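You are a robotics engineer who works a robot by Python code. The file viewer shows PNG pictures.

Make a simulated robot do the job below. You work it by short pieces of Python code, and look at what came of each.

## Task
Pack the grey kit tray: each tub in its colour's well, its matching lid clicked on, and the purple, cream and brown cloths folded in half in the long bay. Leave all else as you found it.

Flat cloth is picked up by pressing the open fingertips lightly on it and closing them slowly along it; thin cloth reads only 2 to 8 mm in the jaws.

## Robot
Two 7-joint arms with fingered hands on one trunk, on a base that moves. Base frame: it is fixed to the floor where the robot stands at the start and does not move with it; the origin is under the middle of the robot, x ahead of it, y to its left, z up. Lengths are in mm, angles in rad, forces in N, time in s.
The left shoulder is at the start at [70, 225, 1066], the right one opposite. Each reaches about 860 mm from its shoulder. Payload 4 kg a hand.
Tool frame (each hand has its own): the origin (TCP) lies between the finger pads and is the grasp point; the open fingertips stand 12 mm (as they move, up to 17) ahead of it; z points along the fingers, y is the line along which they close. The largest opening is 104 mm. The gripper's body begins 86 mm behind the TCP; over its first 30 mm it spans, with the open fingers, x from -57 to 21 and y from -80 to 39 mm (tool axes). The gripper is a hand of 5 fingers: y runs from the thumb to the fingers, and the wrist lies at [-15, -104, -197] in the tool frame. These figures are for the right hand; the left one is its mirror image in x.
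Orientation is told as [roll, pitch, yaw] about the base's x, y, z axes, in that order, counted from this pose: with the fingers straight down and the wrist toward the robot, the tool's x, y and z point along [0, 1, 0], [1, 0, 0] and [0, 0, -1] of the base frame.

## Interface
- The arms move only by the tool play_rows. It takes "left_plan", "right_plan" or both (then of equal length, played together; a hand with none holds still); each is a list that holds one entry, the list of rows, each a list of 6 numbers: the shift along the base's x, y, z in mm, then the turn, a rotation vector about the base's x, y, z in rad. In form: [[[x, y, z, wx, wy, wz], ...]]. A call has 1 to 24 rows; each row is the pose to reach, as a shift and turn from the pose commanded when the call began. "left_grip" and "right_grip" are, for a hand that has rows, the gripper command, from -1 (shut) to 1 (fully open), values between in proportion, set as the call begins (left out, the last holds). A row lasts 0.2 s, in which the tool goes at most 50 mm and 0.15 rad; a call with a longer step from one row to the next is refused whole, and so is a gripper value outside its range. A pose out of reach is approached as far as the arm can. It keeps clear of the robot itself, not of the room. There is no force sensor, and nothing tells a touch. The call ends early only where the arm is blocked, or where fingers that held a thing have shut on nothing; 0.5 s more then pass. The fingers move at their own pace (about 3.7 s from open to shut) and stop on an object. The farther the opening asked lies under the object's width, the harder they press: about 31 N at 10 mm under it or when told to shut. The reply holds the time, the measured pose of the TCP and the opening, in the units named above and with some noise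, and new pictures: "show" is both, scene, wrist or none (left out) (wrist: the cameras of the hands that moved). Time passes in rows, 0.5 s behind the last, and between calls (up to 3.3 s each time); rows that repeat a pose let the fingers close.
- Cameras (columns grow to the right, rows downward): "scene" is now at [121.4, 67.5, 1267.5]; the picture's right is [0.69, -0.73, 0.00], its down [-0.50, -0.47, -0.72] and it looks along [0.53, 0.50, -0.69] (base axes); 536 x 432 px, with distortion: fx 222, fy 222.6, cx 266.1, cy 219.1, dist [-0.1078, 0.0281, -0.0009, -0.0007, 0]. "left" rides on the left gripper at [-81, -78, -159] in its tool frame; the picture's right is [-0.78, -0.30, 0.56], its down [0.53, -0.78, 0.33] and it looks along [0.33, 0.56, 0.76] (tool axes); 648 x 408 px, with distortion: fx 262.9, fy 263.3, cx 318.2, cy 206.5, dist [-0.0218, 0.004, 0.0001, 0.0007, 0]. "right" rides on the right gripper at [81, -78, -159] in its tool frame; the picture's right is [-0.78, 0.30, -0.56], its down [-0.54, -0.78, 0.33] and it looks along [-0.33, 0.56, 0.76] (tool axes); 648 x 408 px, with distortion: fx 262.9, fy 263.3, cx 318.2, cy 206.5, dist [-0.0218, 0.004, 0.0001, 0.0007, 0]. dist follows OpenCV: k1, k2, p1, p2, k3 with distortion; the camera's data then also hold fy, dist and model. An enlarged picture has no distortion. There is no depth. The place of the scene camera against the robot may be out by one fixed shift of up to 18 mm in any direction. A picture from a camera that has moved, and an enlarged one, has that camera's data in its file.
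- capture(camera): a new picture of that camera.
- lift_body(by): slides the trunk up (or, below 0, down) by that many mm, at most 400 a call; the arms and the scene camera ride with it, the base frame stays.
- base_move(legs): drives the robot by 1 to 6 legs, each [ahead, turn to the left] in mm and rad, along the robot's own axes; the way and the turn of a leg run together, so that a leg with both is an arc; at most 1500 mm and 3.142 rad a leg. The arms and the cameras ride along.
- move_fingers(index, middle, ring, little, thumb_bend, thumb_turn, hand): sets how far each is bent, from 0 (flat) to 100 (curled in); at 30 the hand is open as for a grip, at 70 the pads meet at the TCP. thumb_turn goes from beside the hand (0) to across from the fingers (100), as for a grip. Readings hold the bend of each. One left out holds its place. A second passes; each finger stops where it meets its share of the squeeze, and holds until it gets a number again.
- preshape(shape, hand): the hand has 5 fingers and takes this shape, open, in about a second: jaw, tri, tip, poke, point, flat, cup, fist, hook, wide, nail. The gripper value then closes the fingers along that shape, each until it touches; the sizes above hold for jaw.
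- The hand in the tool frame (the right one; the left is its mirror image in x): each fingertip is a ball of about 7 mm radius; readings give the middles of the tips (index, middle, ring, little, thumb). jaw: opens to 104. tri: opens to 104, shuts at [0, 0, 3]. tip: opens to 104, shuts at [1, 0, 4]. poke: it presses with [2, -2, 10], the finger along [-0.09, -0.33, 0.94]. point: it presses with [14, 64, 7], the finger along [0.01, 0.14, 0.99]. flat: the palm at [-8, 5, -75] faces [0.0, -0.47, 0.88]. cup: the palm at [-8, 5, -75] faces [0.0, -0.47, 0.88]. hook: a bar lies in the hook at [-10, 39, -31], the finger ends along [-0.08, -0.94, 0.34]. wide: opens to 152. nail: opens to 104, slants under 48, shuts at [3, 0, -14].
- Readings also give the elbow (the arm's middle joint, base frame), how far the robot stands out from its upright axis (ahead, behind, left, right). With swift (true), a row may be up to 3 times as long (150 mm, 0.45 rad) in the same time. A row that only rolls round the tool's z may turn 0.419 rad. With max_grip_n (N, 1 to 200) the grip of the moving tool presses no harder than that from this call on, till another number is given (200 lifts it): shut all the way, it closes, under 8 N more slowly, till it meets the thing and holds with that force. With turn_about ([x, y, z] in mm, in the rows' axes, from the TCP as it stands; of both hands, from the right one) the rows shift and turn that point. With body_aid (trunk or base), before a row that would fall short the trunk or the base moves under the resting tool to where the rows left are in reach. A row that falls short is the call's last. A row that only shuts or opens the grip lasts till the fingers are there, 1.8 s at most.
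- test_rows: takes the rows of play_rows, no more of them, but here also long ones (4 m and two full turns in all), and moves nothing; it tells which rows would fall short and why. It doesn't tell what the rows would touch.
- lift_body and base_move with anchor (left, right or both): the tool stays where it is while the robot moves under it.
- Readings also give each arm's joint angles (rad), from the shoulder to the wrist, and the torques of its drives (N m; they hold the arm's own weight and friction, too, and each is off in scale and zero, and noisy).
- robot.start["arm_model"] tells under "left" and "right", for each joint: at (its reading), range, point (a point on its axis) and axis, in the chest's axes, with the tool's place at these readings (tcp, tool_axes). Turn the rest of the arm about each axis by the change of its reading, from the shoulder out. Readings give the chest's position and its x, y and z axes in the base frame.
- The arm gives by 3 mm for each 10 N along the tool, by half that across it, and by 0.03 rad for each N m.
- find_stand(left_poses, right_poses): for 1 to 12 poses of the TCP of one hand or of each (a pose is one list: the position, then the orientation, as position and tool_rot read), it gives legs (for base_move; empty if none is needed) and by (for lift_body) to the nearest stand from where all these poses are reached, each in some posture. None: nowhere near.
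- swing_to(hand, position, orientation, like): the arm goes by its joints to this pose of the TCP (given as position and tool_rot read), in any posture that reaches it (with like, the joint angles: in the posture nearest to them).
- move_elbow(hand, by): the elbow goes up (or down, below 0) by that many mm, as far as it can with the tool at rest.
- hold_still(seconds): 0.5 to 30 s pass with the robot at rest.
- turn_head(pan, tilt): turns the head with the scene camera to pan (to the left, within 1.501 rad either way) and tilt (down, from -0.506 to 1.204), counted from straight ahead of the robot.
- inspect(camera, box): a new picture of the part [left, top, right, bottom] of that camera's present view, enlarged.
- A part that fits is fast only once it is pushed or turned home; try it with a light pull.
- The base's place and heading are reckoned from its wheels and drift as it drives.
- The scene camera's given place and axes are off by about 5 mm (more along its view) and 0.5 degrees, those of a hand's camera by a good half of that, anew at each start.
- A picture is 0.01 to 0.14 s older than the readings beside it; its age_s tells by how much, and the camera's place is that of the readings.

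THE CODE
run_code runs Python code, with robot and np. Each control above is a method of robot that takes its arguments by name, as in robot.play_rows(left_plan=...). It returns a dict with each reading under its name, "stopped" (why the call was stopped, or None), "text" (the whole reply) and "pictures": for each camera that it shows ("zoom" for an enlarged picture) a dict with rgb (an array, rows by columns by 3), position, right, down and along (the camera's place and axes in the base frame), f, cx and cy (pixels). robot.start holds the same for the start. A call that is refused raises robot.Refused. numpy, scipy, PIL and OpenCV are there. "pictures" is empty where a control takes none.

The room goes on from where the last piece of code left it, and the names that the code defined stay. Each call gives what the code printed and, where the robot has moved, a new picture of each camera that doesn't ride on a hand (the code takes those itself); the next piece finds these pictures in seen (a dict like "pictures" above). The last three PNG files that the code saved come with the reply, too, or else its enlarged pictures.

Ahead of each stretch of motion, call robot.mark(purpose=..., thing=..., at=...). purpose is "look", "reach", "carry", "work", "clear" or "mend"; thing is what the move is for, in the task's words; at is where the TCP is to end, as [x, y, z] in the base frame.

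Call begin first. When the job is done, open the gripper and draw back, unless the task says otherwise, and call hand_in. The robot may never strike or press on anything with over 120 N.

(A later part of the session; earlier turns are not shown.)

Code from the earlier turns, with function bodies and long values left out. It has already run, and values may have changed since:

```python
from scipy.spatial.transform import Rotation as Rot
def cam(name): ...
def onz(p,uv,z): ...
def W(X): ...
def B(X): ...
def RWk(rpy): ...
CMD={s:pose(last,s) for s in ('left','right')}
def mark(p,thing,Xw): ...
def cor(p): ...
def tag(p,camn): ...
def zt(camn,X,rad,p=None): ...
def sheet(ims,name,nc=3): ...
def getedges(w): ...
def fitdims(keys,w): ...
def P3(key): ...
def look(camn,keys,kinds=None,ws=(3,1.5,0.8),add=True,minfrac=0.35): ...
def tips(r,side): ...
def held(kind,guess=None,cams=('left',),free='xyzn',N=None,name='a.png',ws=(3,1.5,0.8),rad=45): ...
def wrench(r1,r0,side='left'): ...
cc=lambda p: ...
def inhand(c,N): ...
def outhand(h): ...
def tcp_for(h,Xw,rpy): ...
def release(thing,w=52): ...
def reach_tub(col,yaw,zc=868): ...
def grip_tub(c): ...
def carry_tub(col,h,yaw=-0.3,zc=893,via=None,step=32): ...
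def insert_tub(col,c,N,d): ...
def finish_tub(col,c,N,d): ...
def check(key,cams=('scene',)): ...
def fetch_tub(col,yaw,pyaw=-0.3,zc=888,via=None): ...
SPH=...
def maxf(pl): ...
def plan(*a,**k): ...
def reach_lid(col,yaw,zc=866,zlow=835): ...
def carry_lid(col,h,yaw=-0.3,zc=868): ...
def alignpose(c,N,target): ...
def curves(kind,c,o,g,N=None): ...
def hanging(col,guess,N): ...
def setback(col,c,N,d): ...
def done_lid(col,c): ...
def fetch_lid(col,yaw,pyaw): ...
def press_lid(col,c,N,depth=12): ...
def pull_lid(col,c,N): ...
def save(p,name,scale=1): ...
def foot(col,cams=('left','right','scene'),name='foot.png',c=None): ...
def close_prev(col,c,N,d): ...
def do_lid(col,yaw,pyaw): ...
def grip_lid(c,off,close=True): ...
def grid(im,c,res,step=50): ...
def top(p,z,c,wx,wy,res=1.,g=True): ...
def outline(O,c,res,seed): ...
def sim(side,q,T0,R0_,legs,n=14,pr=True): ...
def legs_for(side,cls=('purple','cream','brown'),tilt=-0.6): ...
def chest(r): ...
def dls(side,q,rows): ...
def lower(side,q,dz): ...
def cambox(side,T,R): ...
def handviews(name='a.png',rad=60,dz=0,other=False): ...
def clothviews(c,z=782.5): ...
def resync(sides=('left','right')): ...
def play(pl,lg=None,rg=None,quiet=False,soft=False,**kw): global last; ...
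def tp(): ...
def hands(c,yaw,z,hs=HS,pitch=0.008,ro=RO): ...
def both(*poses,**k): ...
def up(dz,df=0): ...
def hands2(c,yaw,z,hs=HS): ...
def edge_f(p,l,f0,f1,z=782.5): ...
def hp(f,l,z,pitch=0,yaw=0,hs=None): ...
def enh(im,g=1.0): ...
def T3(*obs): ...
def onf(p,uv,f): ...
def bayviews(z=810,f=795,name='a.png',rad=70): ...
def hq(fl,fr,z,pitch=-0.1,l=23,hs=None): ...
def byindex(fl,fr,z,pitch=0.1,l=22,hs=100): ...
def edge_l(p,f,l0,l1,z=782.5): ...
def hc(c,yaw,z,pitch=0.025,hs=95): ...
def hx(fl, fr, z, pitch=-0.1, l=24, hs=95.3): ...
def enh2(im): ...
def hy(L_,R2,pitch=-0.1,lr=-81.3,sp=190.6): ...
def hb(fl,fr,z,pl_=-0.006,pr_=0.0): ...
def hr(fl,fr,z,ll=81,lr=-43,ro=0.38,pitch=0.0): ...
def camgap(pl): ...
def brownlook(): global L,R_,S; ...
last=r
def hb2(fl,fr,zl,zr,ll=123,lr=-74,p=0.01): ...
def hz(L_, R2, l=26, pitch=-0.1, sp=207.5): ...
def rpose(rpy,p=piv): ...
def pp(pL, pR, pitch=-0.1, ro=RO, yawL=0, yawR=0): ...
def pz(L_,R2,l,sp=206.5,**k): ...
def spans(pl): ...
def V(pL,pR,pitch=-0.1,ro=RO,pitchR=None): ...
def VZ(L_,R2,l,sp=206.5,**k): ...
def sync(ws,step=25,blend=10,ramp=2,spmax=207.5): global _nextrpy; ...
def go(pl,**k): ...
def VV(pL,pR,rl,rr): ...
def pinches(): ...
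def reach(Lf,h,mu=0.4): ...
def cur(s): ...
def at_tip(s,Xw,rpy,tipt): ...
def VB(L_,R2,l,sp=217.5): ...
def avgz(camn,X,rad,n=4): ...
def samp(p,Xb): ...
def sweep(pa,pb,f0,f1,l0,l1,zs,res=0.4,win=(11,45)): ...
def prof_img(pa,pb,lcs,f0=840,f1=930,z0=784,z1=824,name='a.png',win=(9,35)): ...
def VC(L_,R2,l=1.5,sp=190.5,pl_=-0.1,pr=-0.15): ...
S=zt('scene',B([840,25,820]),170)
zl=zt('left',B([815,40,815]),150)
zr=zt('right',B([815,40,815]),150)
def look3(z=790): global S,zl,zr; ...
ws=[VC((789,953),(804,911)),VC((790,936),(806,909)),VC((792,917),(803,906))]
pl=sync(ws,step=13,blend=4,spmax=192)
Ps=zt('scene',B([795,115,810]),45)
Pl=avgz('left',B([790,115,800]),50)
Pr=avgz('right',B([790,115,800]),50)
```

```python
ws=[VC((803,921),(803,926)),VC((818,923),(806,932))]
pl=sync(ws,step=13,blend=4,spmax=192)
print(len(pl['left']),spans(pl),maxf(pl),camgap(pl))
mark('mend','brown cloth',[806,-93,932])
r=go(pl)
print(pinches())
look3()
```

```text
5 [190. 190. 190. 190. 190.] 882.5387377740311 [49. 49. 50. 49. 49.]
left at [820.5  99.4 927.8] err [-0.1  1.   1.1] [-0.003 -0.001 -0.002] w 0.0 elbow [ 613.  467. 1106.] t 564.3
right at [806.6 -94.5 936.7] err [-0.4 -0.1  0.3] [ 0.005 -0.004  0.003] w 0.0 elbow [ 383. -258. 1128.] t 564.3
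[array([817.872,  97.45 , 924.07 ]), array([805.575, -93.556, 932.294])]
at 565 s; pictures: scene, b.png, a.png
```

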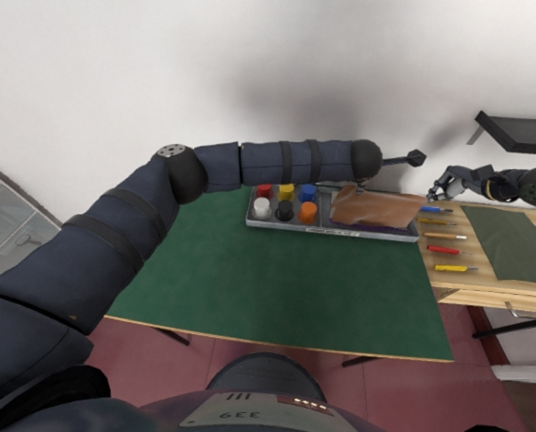

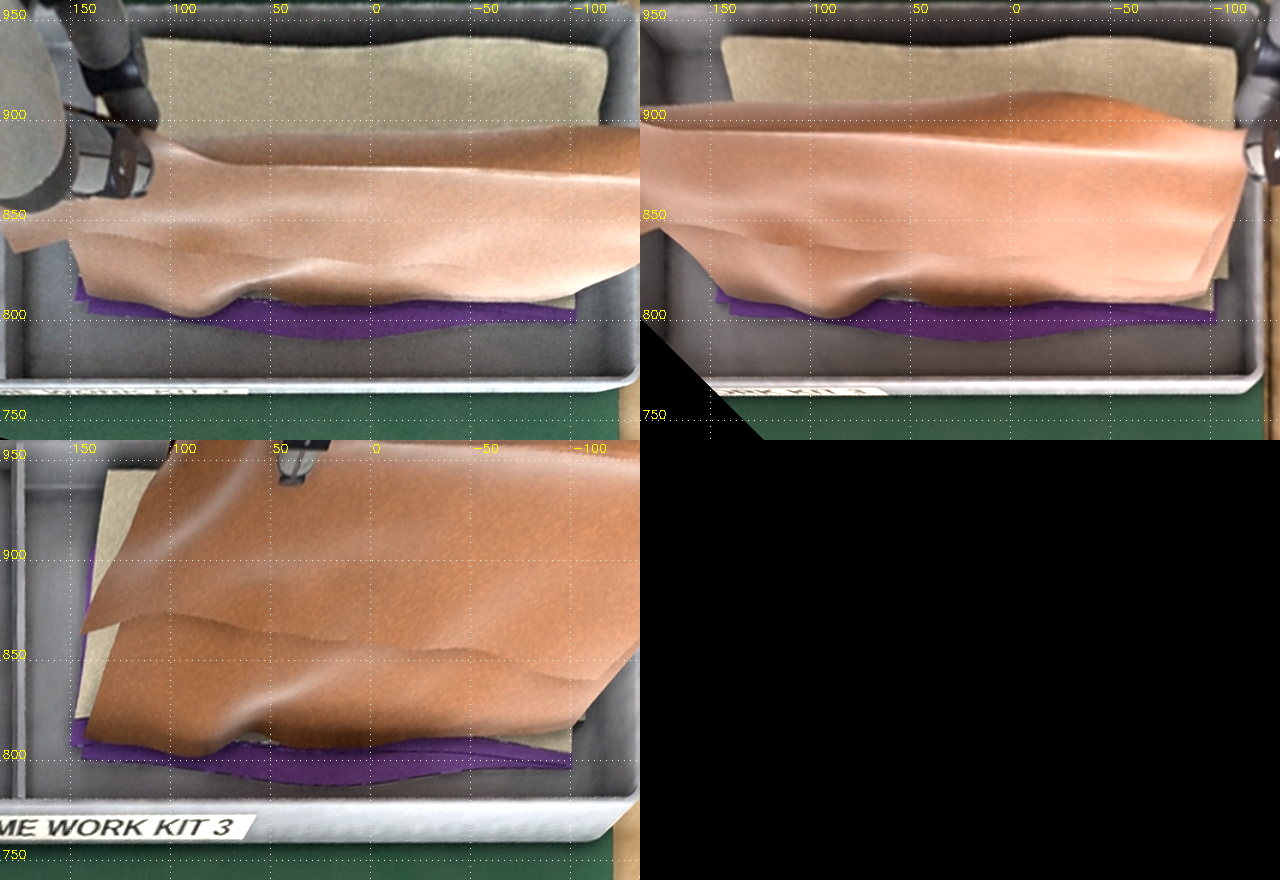

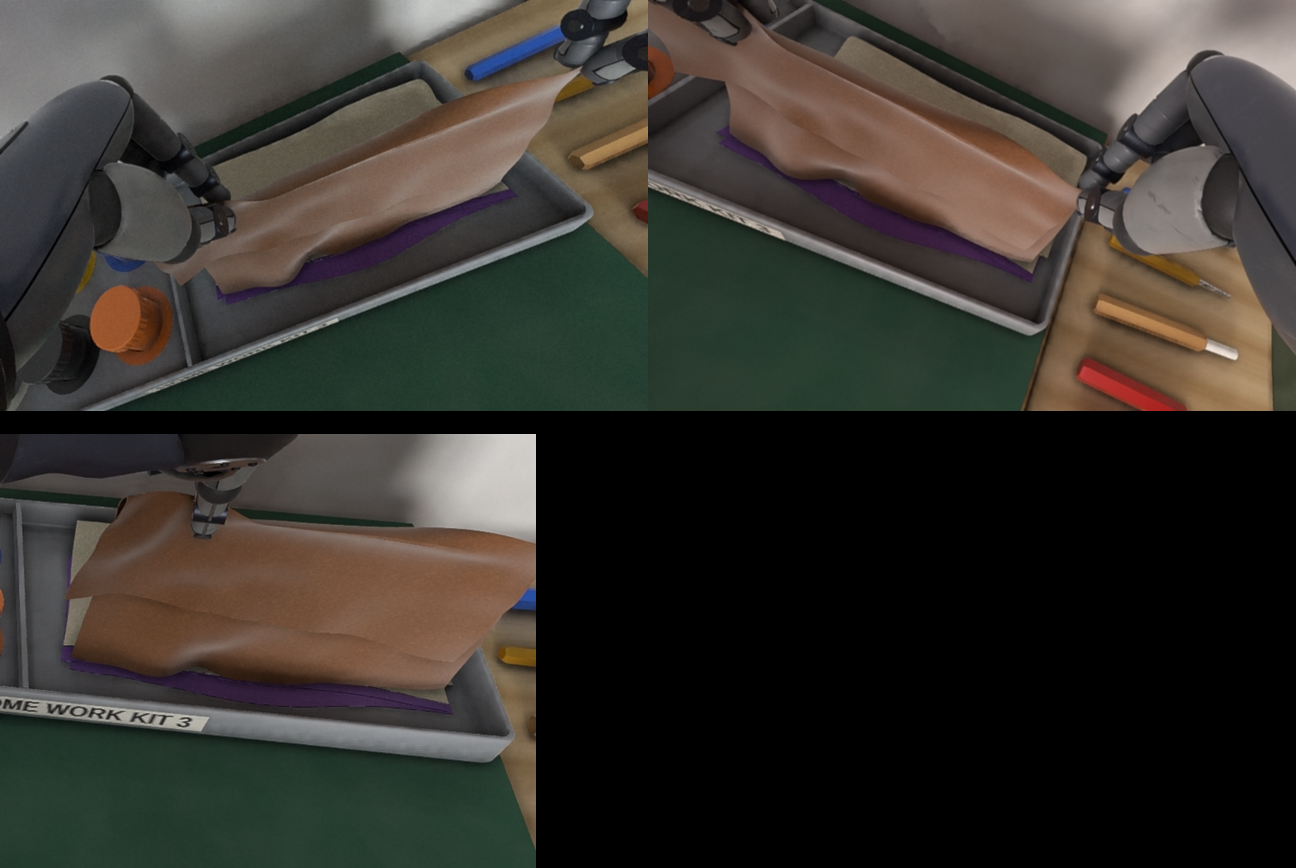

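```python
ws=[VC((820,921),(819,926)),VC((819,912),(820,920)),VC((813,899),(809,910)),VC((808,889),(798,904))]
pl=sync(ws,step=11,blend=3,spmax=192)
print(len(pl['left']),spans(pl),maxf(pl),camgap(pl))
mark('work','brown cloth',[808,96,889])
r=go(pl)
print(pinches())
look3()
```

```text
7 [190. 190. 190. 190. 190. 190. 190.] 883.9212971390186 [49. 50. 50. 49. 49. 49. 49.]
left at [810.7  98.8 893.1] err [0.1 0.5 0.4] [-0.003 -0.001 -0.002] w 0.0 elbow [ 610.  469. 1089.] t 567.0
right at [798.6 -94.2 908.1] err [-0.4 -0.  -0.3] [ 0.005 -0.004  0.003] w 0.0 elbow [ 378. -259. 1123.] t 567.0
[array([808.051,  96.817, 889.37 ]), array([797.607, -93.309, 903.694])]
at 568 s; pictures: scene, b.png, a.png
```

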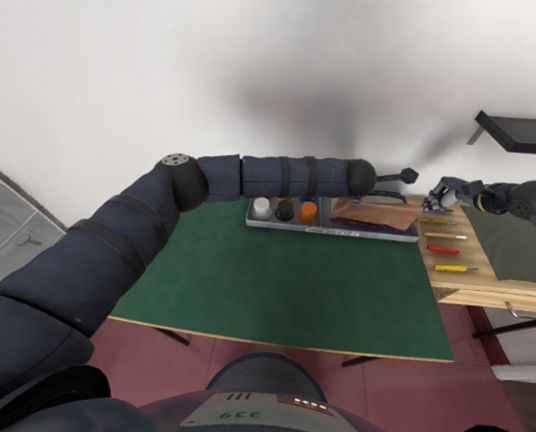

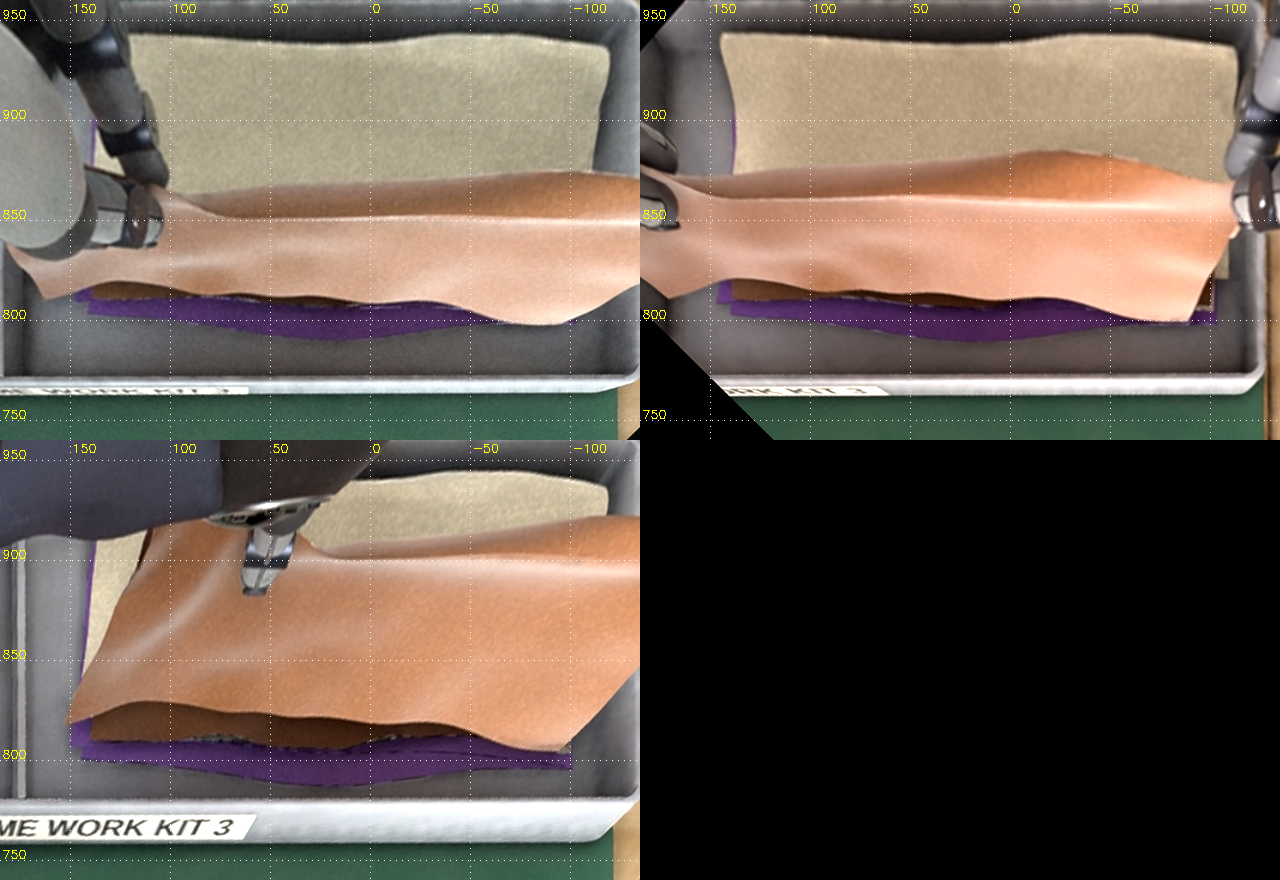

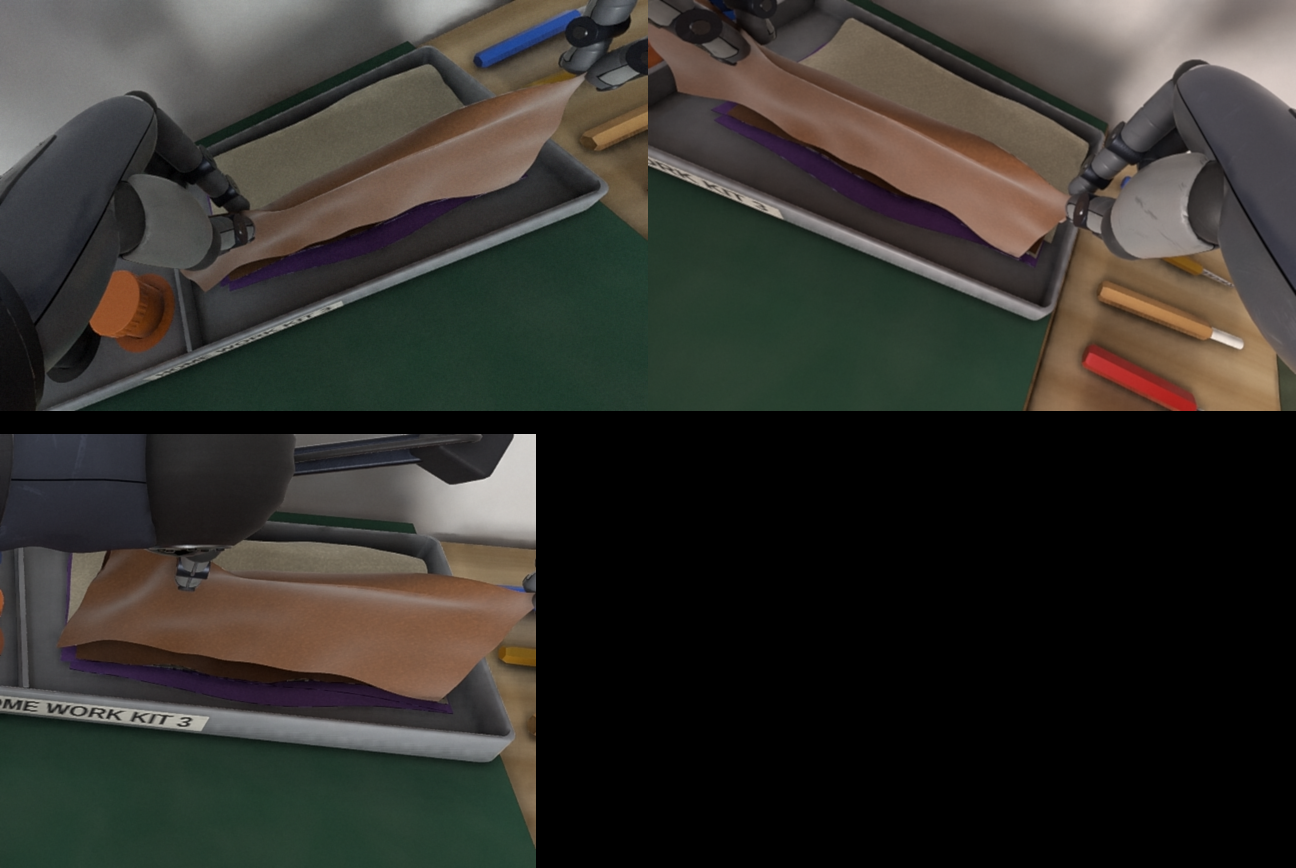

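```python
ws=[VC((822,886),(807,900)),VC((835,879),(820,892)),VC((846,870),(833,882)),VC((857,860),(846,870))]
pl=sync(ws,step=12,blend=3,spmax=192)
print(len(pl['left']),spans(pl),maxf(pl),camgap(pl))
mark('work','brown cloth',[857,96,860])
r=go(pl)
print(pinches())
look3()
```

```text
8 [190. 190. 190. 190. 190. 190. 190. 190.] 921.5387377740285 [49. 49. 49. 49. 49. 49. 49. 49.]
left at [859.7  99.3 865. ] err [0.1 0.9 1.3] [-0.001  0.    -0.002] w 0.0 elbow [ 604.  447. 1075.] t 569.8
right at [846.4 -93.8 874.1] err [-0.6  0.6 -0.3] [ 0.005 -0.004  0.003] w 0.0 elbow [ 422. -241. 1101.] t 569.8
[array([857.069,  97.336, 861.268]), array([845.422, -92.857, 869.694])]
Traceback (most recent call last):
  File "code245", line 9, in look3
    S=zt('scene',B([840,25,810]),170);zl=zt('left',B([835,30,805]),160);zr=zt('right',B([835,30,805]),160)
                                         ~~^^^^^^^^^^^^^^^^^^^^^^^^^^^^
  File "code23", line 67, in zt
    def zt(camn,X,rad,p=None): return tag(zat(camn,X,rad,p),camn)
                                          ~~~^^^^^^^^^^^^^^
  File "code22", line 7, in zat
    return zoom(camn,[x0,y0,min(x0+w,Wd),min(y0+h,H)])
  File "code4", line 15, in zoom
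    return robot.inspect(camera=camn,box=[int(b) for b in box])['pictures']['zoom']
           ~~~~~~~~~~~~~^^^^^^^^^^^^^^^^^^^^^^^^^^^^^^^^^^^^^^^
Refused: -89 is not a number from 0 to 648
at 570 s; pictures: scene, 2624_zoom.png
```

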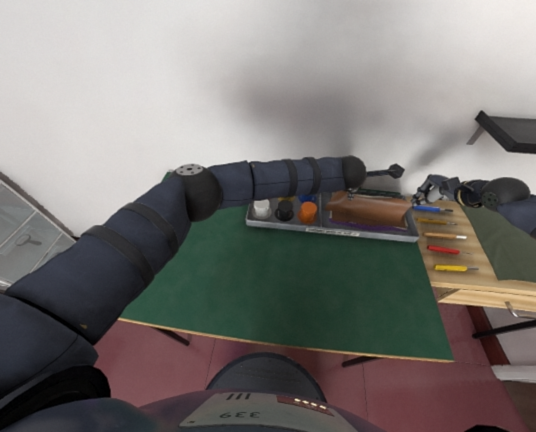

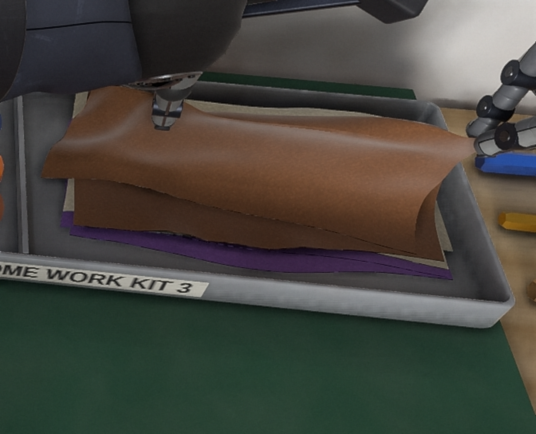

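```python
def look3(z=792):
    global zl,zr,S
    S=zt('scene',B([850,25,805]),170);zl=tag(cam('left'),'left');zr=tag(cam('right'),'right')
    sheet([enh(top(p,z,(850,25),320,220,0.5)) for p in (zl,zr,S)],'b.png',2)
    sheet([zl['rgb'],zr['rgb'],S['rgb']],'a.png',2)
look3()
```

```text
at 571 s; pictures: b.png, a.png
```

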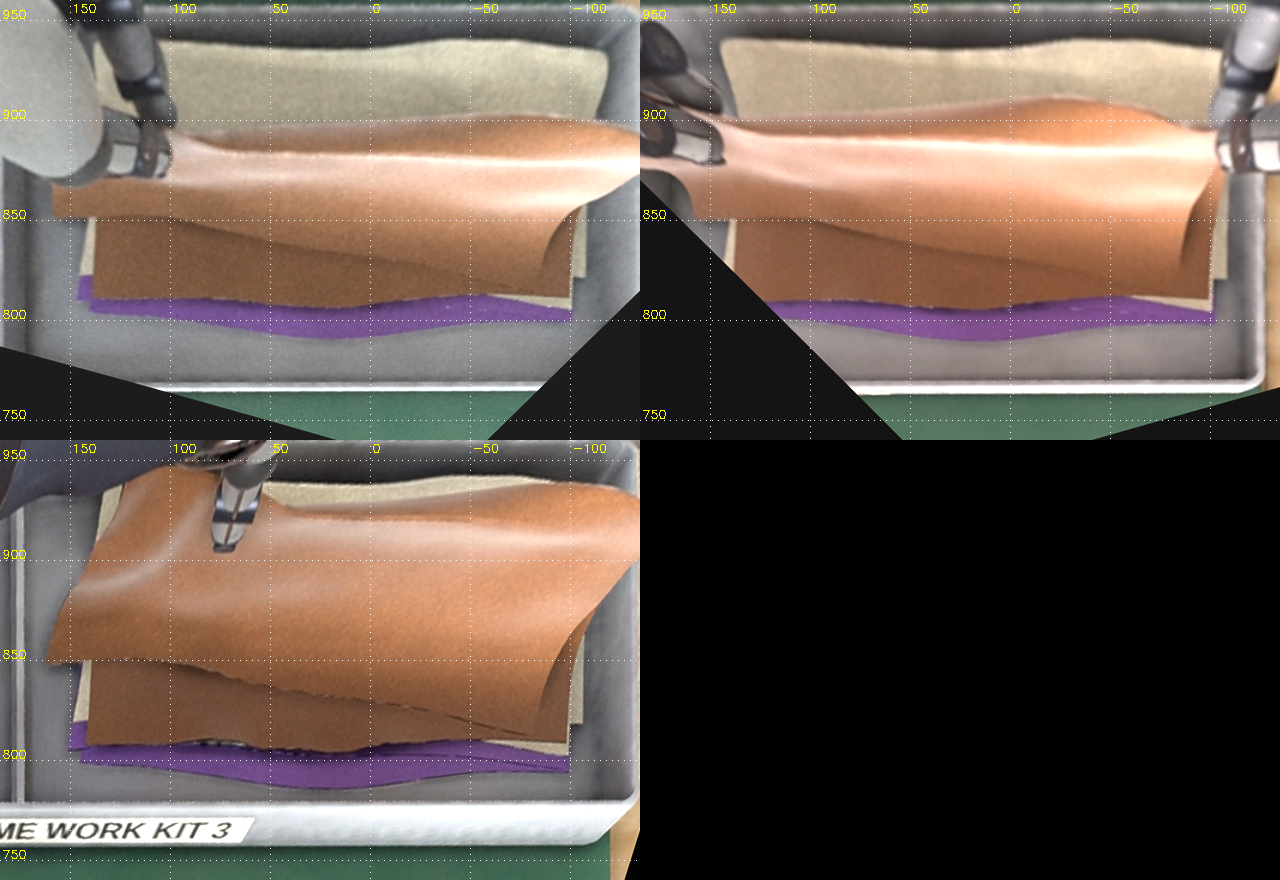

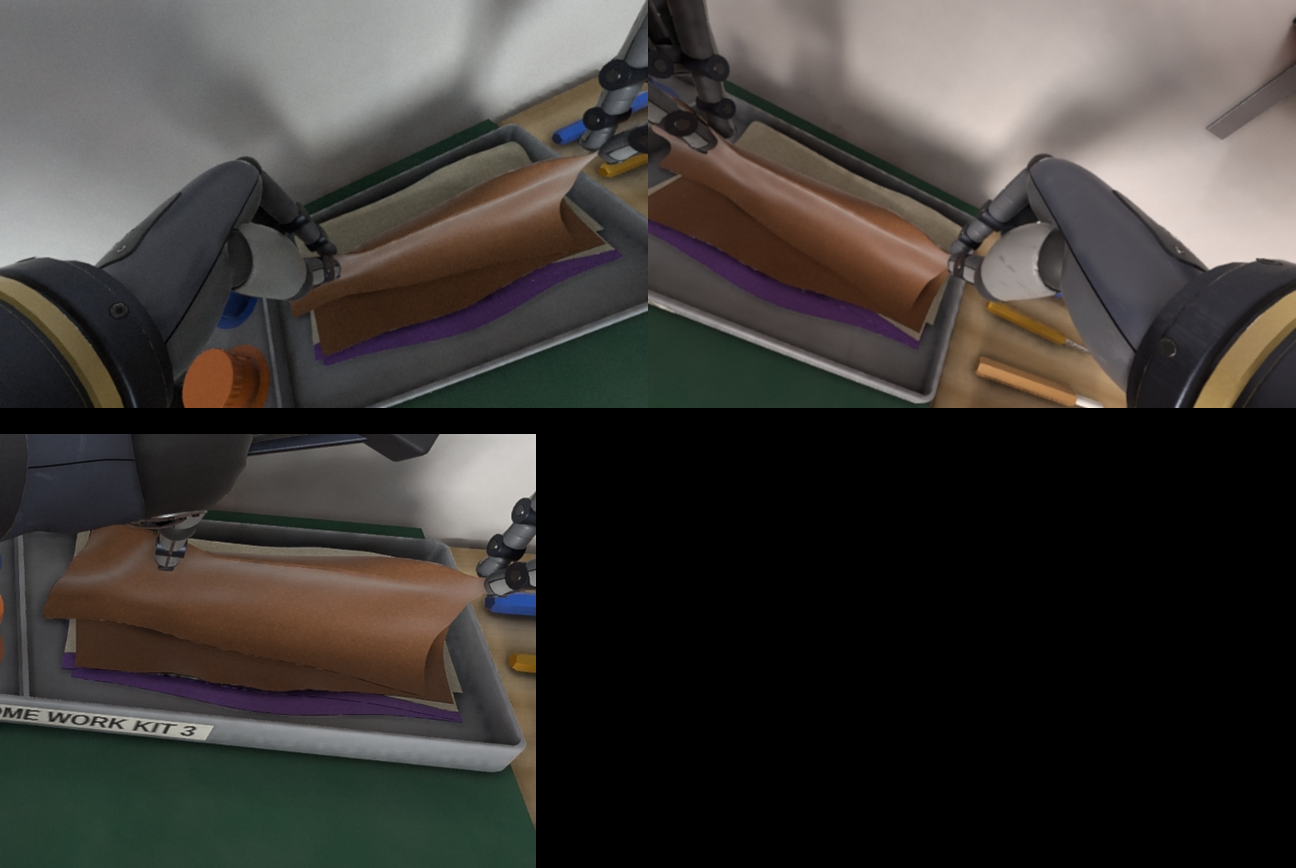

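```python
ws=[VC((868,851),(859,858)),VC((881,841),(870,848)),VC((892,831),(881,837)),VC((901,822),(892,825)),VC((904,819),(896,820))]
pl=sync(ws,step=12,blend=3,spmax=192)
print(len(pl['left']),spans(pl),maxf(pl),camgap(pl))
t=robot.test_rows(left_plan=[pl['left'].tolist()],right_plan=[pl['right'].tolist()]); print(t['text'][:200])
mark('work','brown cloth',[904,96,819])
if 'every row' in t['text']:
    r=go(pl)
print(pinches())
look3(795)
```

```text
9 [190. 190. 190. 190. 190. 190. 190. 190. 190.] 968.5387377740286 [49. 49. 49. 49. 49. 49. 49. 50. 50.]
every row is in reach
left fingertips at the last pose, as now bent (base frame): [[810.0, 424.0, 820.0], [790.0, 446.0, 877.0], [782.0, 461.0, 878.0], [776.0, 473.0, 879.0], [797.0, 422.0, 818.0]]
ri
left at [906.4  99.1 823.4] err [-0.2  0.5  0.7] [-0.001  0.    -0.002] w 0.0 elbow [ 588.  401. 1061.] t 573.7
right at [896.7 -94.3 824.6] err [-0.3  0.2  0.2] [ 0.005 -0.004  0.003] w 0.0 elbow [ 470. -209. 1077.] t 573.7
[array([903.773,  97.151, 819.668]), array([895.748, -93.399, 820.194])]
at 574 s; pictures: scene, b.png, a.png
```

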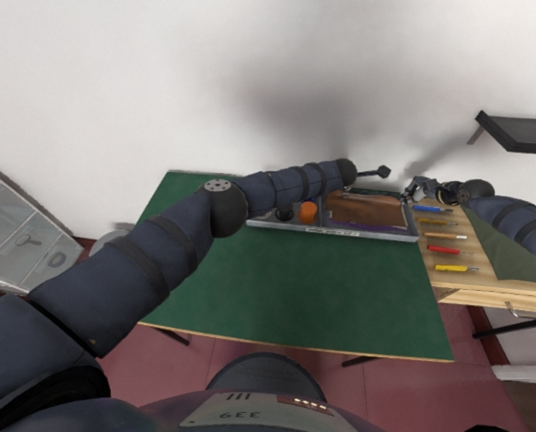

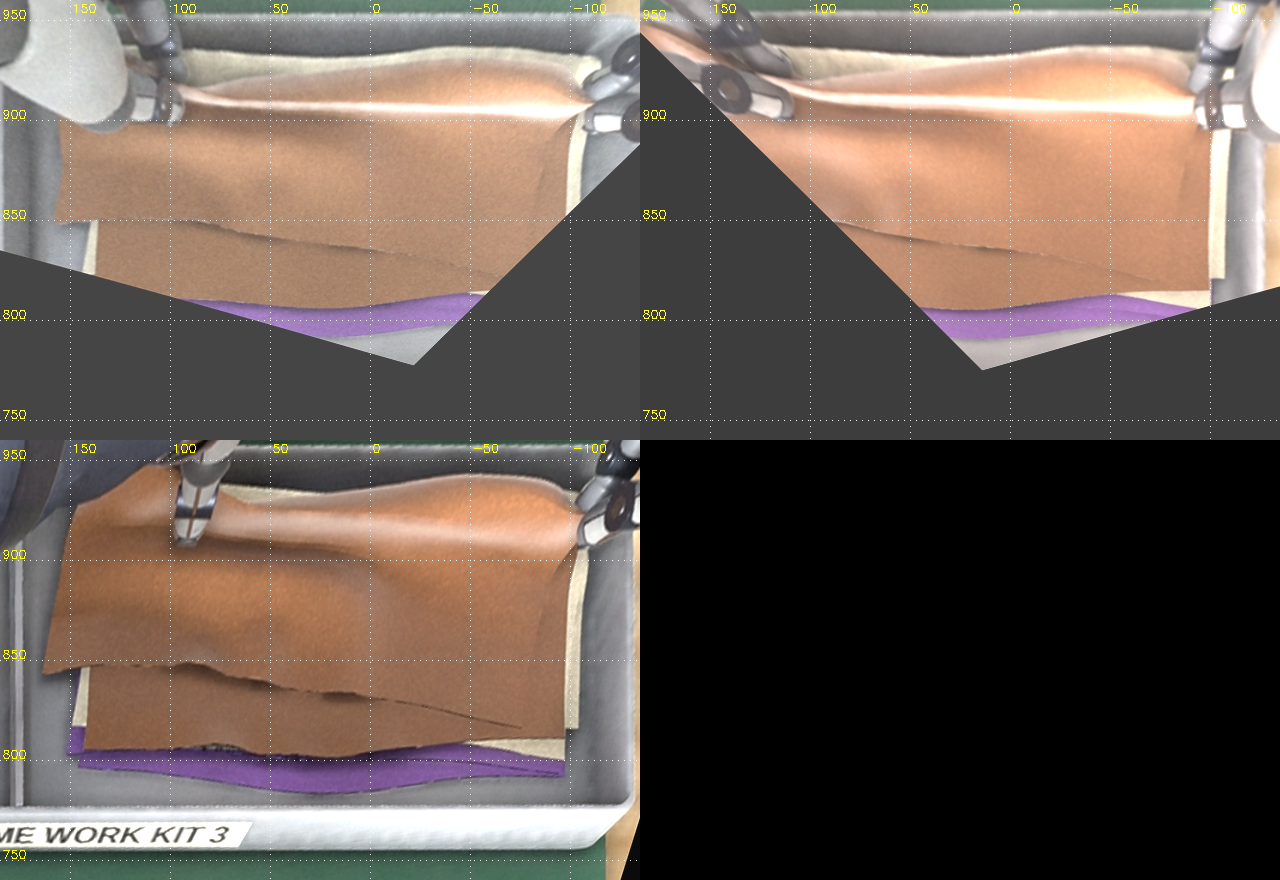

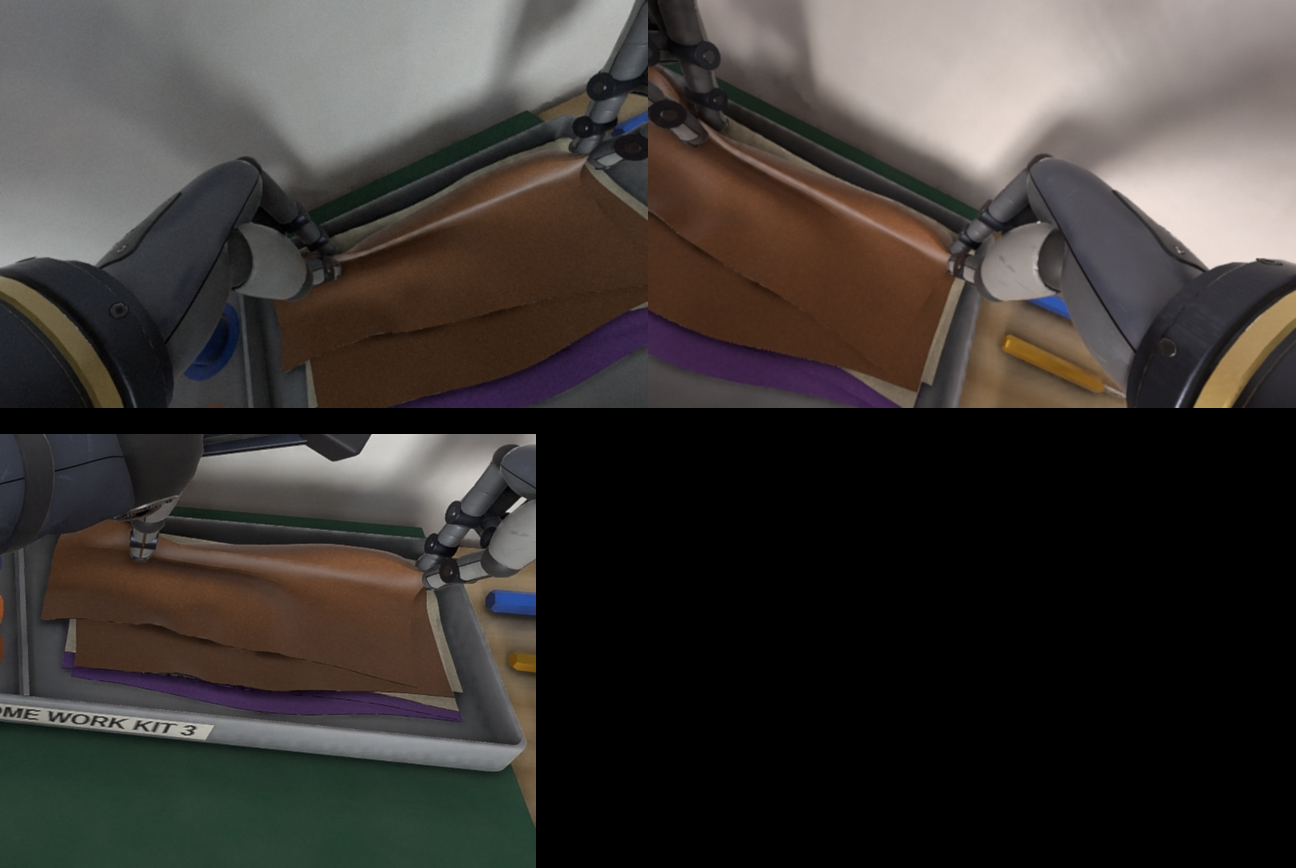

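```python
X=B([880,40,800])
pa=cor(avgz('left',X,75));pb=cor(avgz('right',X,75))
prof_img(pa,pb,[80,50,10,-40],830,940,784,830)
Ps=zt('scene',B([885,130,800]),50);save(enh(Ps['rgb']),'s.png')
Pl=avgz('left',B([880,140,795]),40);save(enh(Pl['rgb']),'l.png')
```

```text
at 574 s; pictures: s.png, l.png
```

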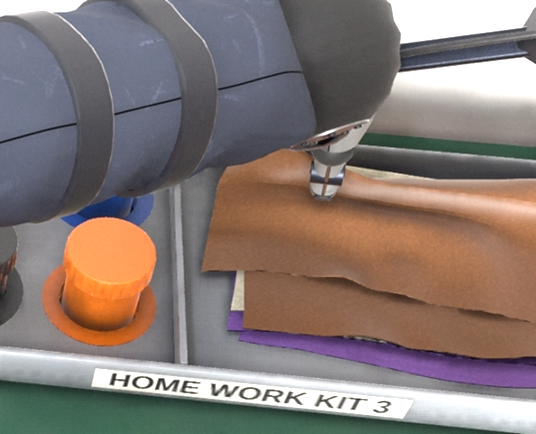

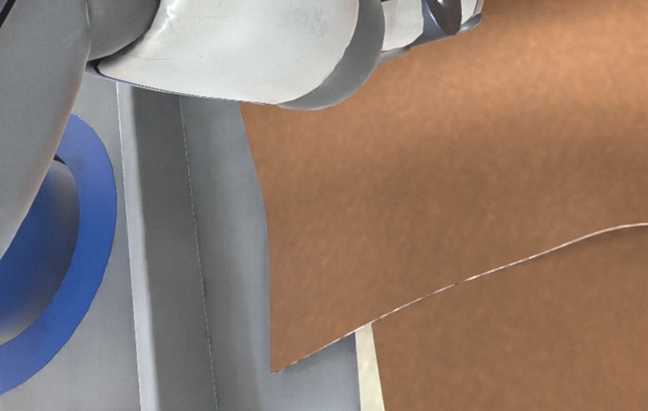

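```python
prof_img(pa,pb,[80,50,10,-40],830,930,784,830,name='prof.png')
```

```text
at 574 s; pictures: prof.png
```

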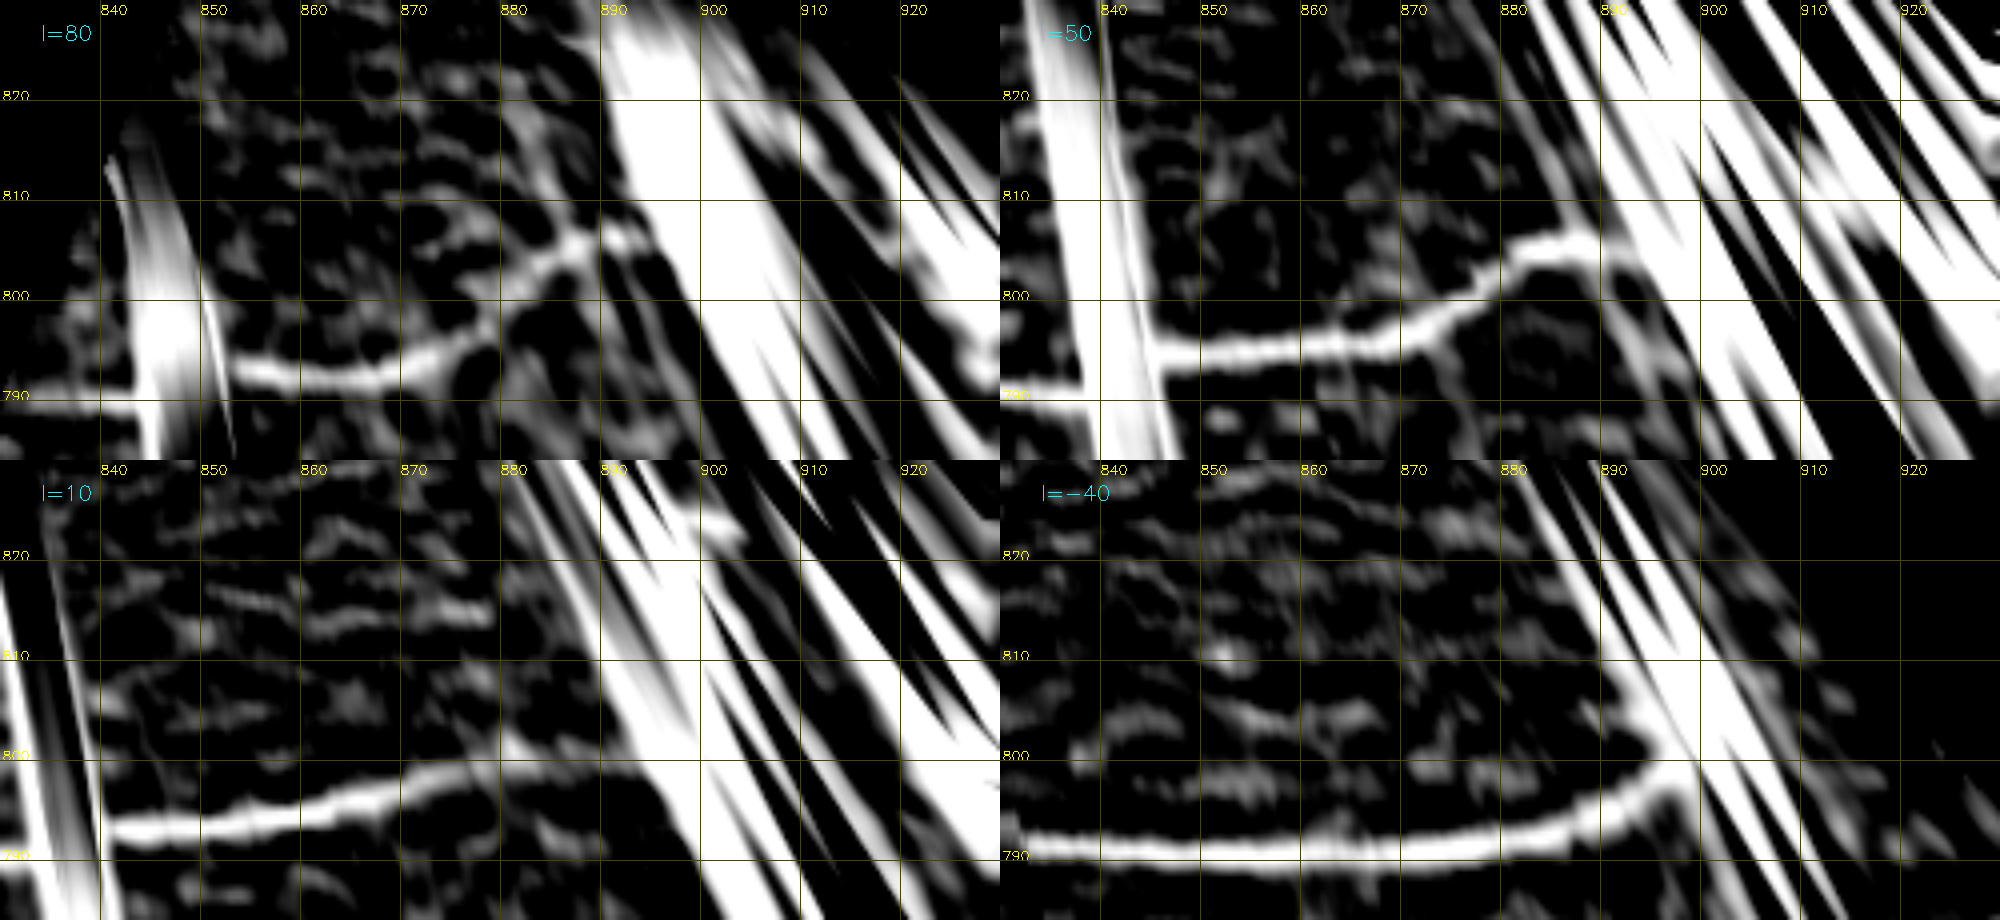

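```python
print(SPH.shape); print(np.round(SPH,0)[:60].tolist())
print(last['left_fingertips'], last['left_bend'])
def clear_left(Ptip,rpy,tipt):
    R=RWk(list(rpy)); T=B(Ptip)-R@np.array(tipt)
    C=W(T+SPH[:,:3]@R.T); r=SPH[:,3]; out={}
    d=[]
    for c in ((813,221),(894,221),(813,293),(894,293)):
        dr=np.maximum(np.hypot(C[:,0]-c[0],C[:,1]-c[1])-25,0); dz=np.maximum(C[:,2]-837,0); d.append((np.hypot(dr,dz)-r).min())
    out['lids']=round(min(d),1)
    dl=np.maximum(np.maximum(176-C[:,1],C[:,1]-181),0); dz=np.maximum(C[:,2]-810,0); out['div']=round((np.hypot(dl,dz)-r).min(),1)
    out['maxf']=round((C[:,0]+r).max())
    return out
for roll in (-0.28,-0.15,0,0.1):
    for f_,l_ in ((880,158),(825,155)):
        print(roll,f_,clear_left([f_,l_,793],(roll,0,0),last['left_fingertips'][0]))
```

```text
(15, 4)
[[-9.0, 33.0, 4.0, 7.0], [-9.0, 42.0, -7.0, 8.0], [-9.0, 47.0, -28.0, 9.0], [-9.0, 36.0, -72.0, 12.0], [9.0, 33.0, 4.0, 7.0], [9.0, 45.0, -8.0, 8.0], [9.0, 56.0, -32.0, 9.0], [9.0, 36.0, -80.0, 12.0], [25.0, 15.0, -40.0, 9.0], [38.0, 10.0, -48.0, 9.0], [50.0, 31.0, -90.0, 9.0], [-16.0, 31.0, -90.0, 9.0], [0.0, -34.0, 3.0, 7.0], [0.0, -38.0, -15.0, 9.0], [-88.0, -88.0, -172.0, 30.0]]
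[[-2.4, 1.7, 3.6], [8.4, -1.6, -59.1], [25.0, -4.8, -64.6], [37.5, -5.4, -69.7], [1.0, -10.7, 4.3]] [70.0, 100.0, 100.0, 100.0, 70.0, 100.0]
-0.28 880 {'lids': np.float64(-9.0), 'div': np.float64(-4.2), 'maxf': 943}
-0.28 825 {'lids': np.float64(-9.0), 'div': np.float64(-1.2), 'maxf': 888}
-0.15 880 {'lids': np.float64(-8.0), 'div': np.float64(-3.0), 'maxf': 943}
-0.15 825 {'lids': np.float64(-6.4), 'div': np.float64(-0.0), 'maxf': 888}
0 880 {'lids': np.float64(-1.4), 'div': np.float64(-1.4), 'maxf': 943}
0 825 {'lids': np.float64(1.8), 'div': np.float64(1.6), 'maxf': 888}
0.1 880 {'lids': np.float64(2.9), 'div': np.float64(-0.4), 'maxf': 943}
0.1 825 {'lids': np.float64(7.5), 'div': np.float64(2.6), 'maxf': 888}
at 574 s; pictures: none, as the robot has not moved
```

```python
def trial(s,Ps,rpy,tipt):
    rows=[]
    for P in Ps:
        R=RWk(list(rpy)); T=B(P)-R@np.array(tipt)
        rows.append(np.r_[T-CMD[s][0],Rot.from_matrix(R@CMD[s][1].T).as_rotvec()].tolist())
    return robot.test_rows(**{s+'_plan':[rows]})['text']
Ps=[[885,158,860],[880,158,793],[820,154,793]]
for s,rpys in (('left',[(0.1,-0.1,0),(0.25,-0.1,0),(0.25,-0.3,0),(0.2,-0.2,-0.4)]),('right',[(0.22,-0.15,0),(0.22,0,0),(0.1,0,0),(0.22,-0.15,0.4)])):
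    for rpy in rpys:
        print(s,rpy,trial(s,Ps,rpy,last[s+'_fingertips'][0]).split('\n')[0][:260])
print(last['right_fingertips'],last['right_bend'])
```

```text
left (0.1, -0.1, 0) every row is in reach
left (0.25, -0.1, 0) left hand would fall short: row 2 (row 2: the arm would meet the robot's body; short by 39.0 mm and 0.0 rad; another posture of the arm reaches the last pose; with body_aid the robot looks for a place from which the rows are in reach)
left (0.25, -0.3, 0) every row is in reach
left (0.2, -0.2, -0.4) every row is in reach
right (0.22, -0.15, 0) right hand would fall short: row 1, 2, 3 (row 1: the arm would meet the other arm; short by 22.0 mm and 0.0 rad; another posture of the arm reaches the last pose; with body_aid the robot looks for a place from which the rows are in reach)
right (0.22, 0, 0) right hand would fall short: row 1, 2, 3 (row 1: the arm would meet the other arm; short by 18.0 mm and 0.017 rad; another posture of the arm reaches the last pose; with body_aid the robot looks for a place from which the rows are in reach)
right (0.1, 0, 0) right hand would fall short: row 1, 2, 3 (row 1: the arm would meet the other arm; short by 32.0 mm and 0.017 rad; another posture of the arm reaches the last pose; with body_aid the robot looks for a place from which the rows are in reach)
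right (0.22, -0.15, 0.4) every row is in reach
[[1.9, 3.4, 4.3], [-8.2, -1.9, -58.2], [-25.0, -5.1, -65.9], [-37.4, -6.6, -70.5], [-1.0, -5.9, 2.9]] [70.0, 100.0, 100.0, 100.0, 70.0, 100.0]
at 574 s; pictures: scene
```

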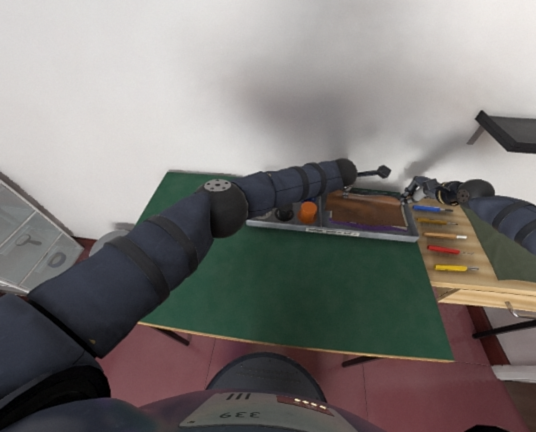

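```python
ws=[VC((904,850),(882,851)),VC((901,881),(860,888)),VC((878,885),(830,903)),VC((852,881),(796,904))]
pl=sync(ws,step=20,blend=4,spmax=192)
print(len(pl['left']),spans(pl),maxf(pl),camgap(pl))
t=robot.test_rows(left_plan=[pl['left'].tolist()],right_plan=[pl['right'].tolist()]); print(t['text'][:100])
mark('mend','brown cloth',[852,93,881])
if 'every row' in t['text']:
    r=go(pl)
print(pinches())
look3(792)
```

```text
10 [190. 190. 190. 190. 190. 190. 190. 190. 190. 190.] 968.5387377740288 [49. 49. 48. 47. 46. 44. 43. 41. 40. 40.]
every row is in reach
left fingertips at the last pose, as now bent (base frame): [[763.0, 400.0, 88
left at [854.6  94.7 885.4] err [-0.1  1.   0.7] [-0.001 -0.001 -0.002] w 0.0 elbow [ 607.  447. 1088.] t 576.1
right at [796.3 -89.4 908.5] err [-0.7  0.3  0.1] [ 0.005 -0.005  0.003] w 0.0 elbow [ 377. -260. 1124.] t 576.1
[array([851.947,  92.803, 881.666]), array([795.308, -88.527, 904.093])]
at 577 s; pictures: scene, b.png, a.png
```

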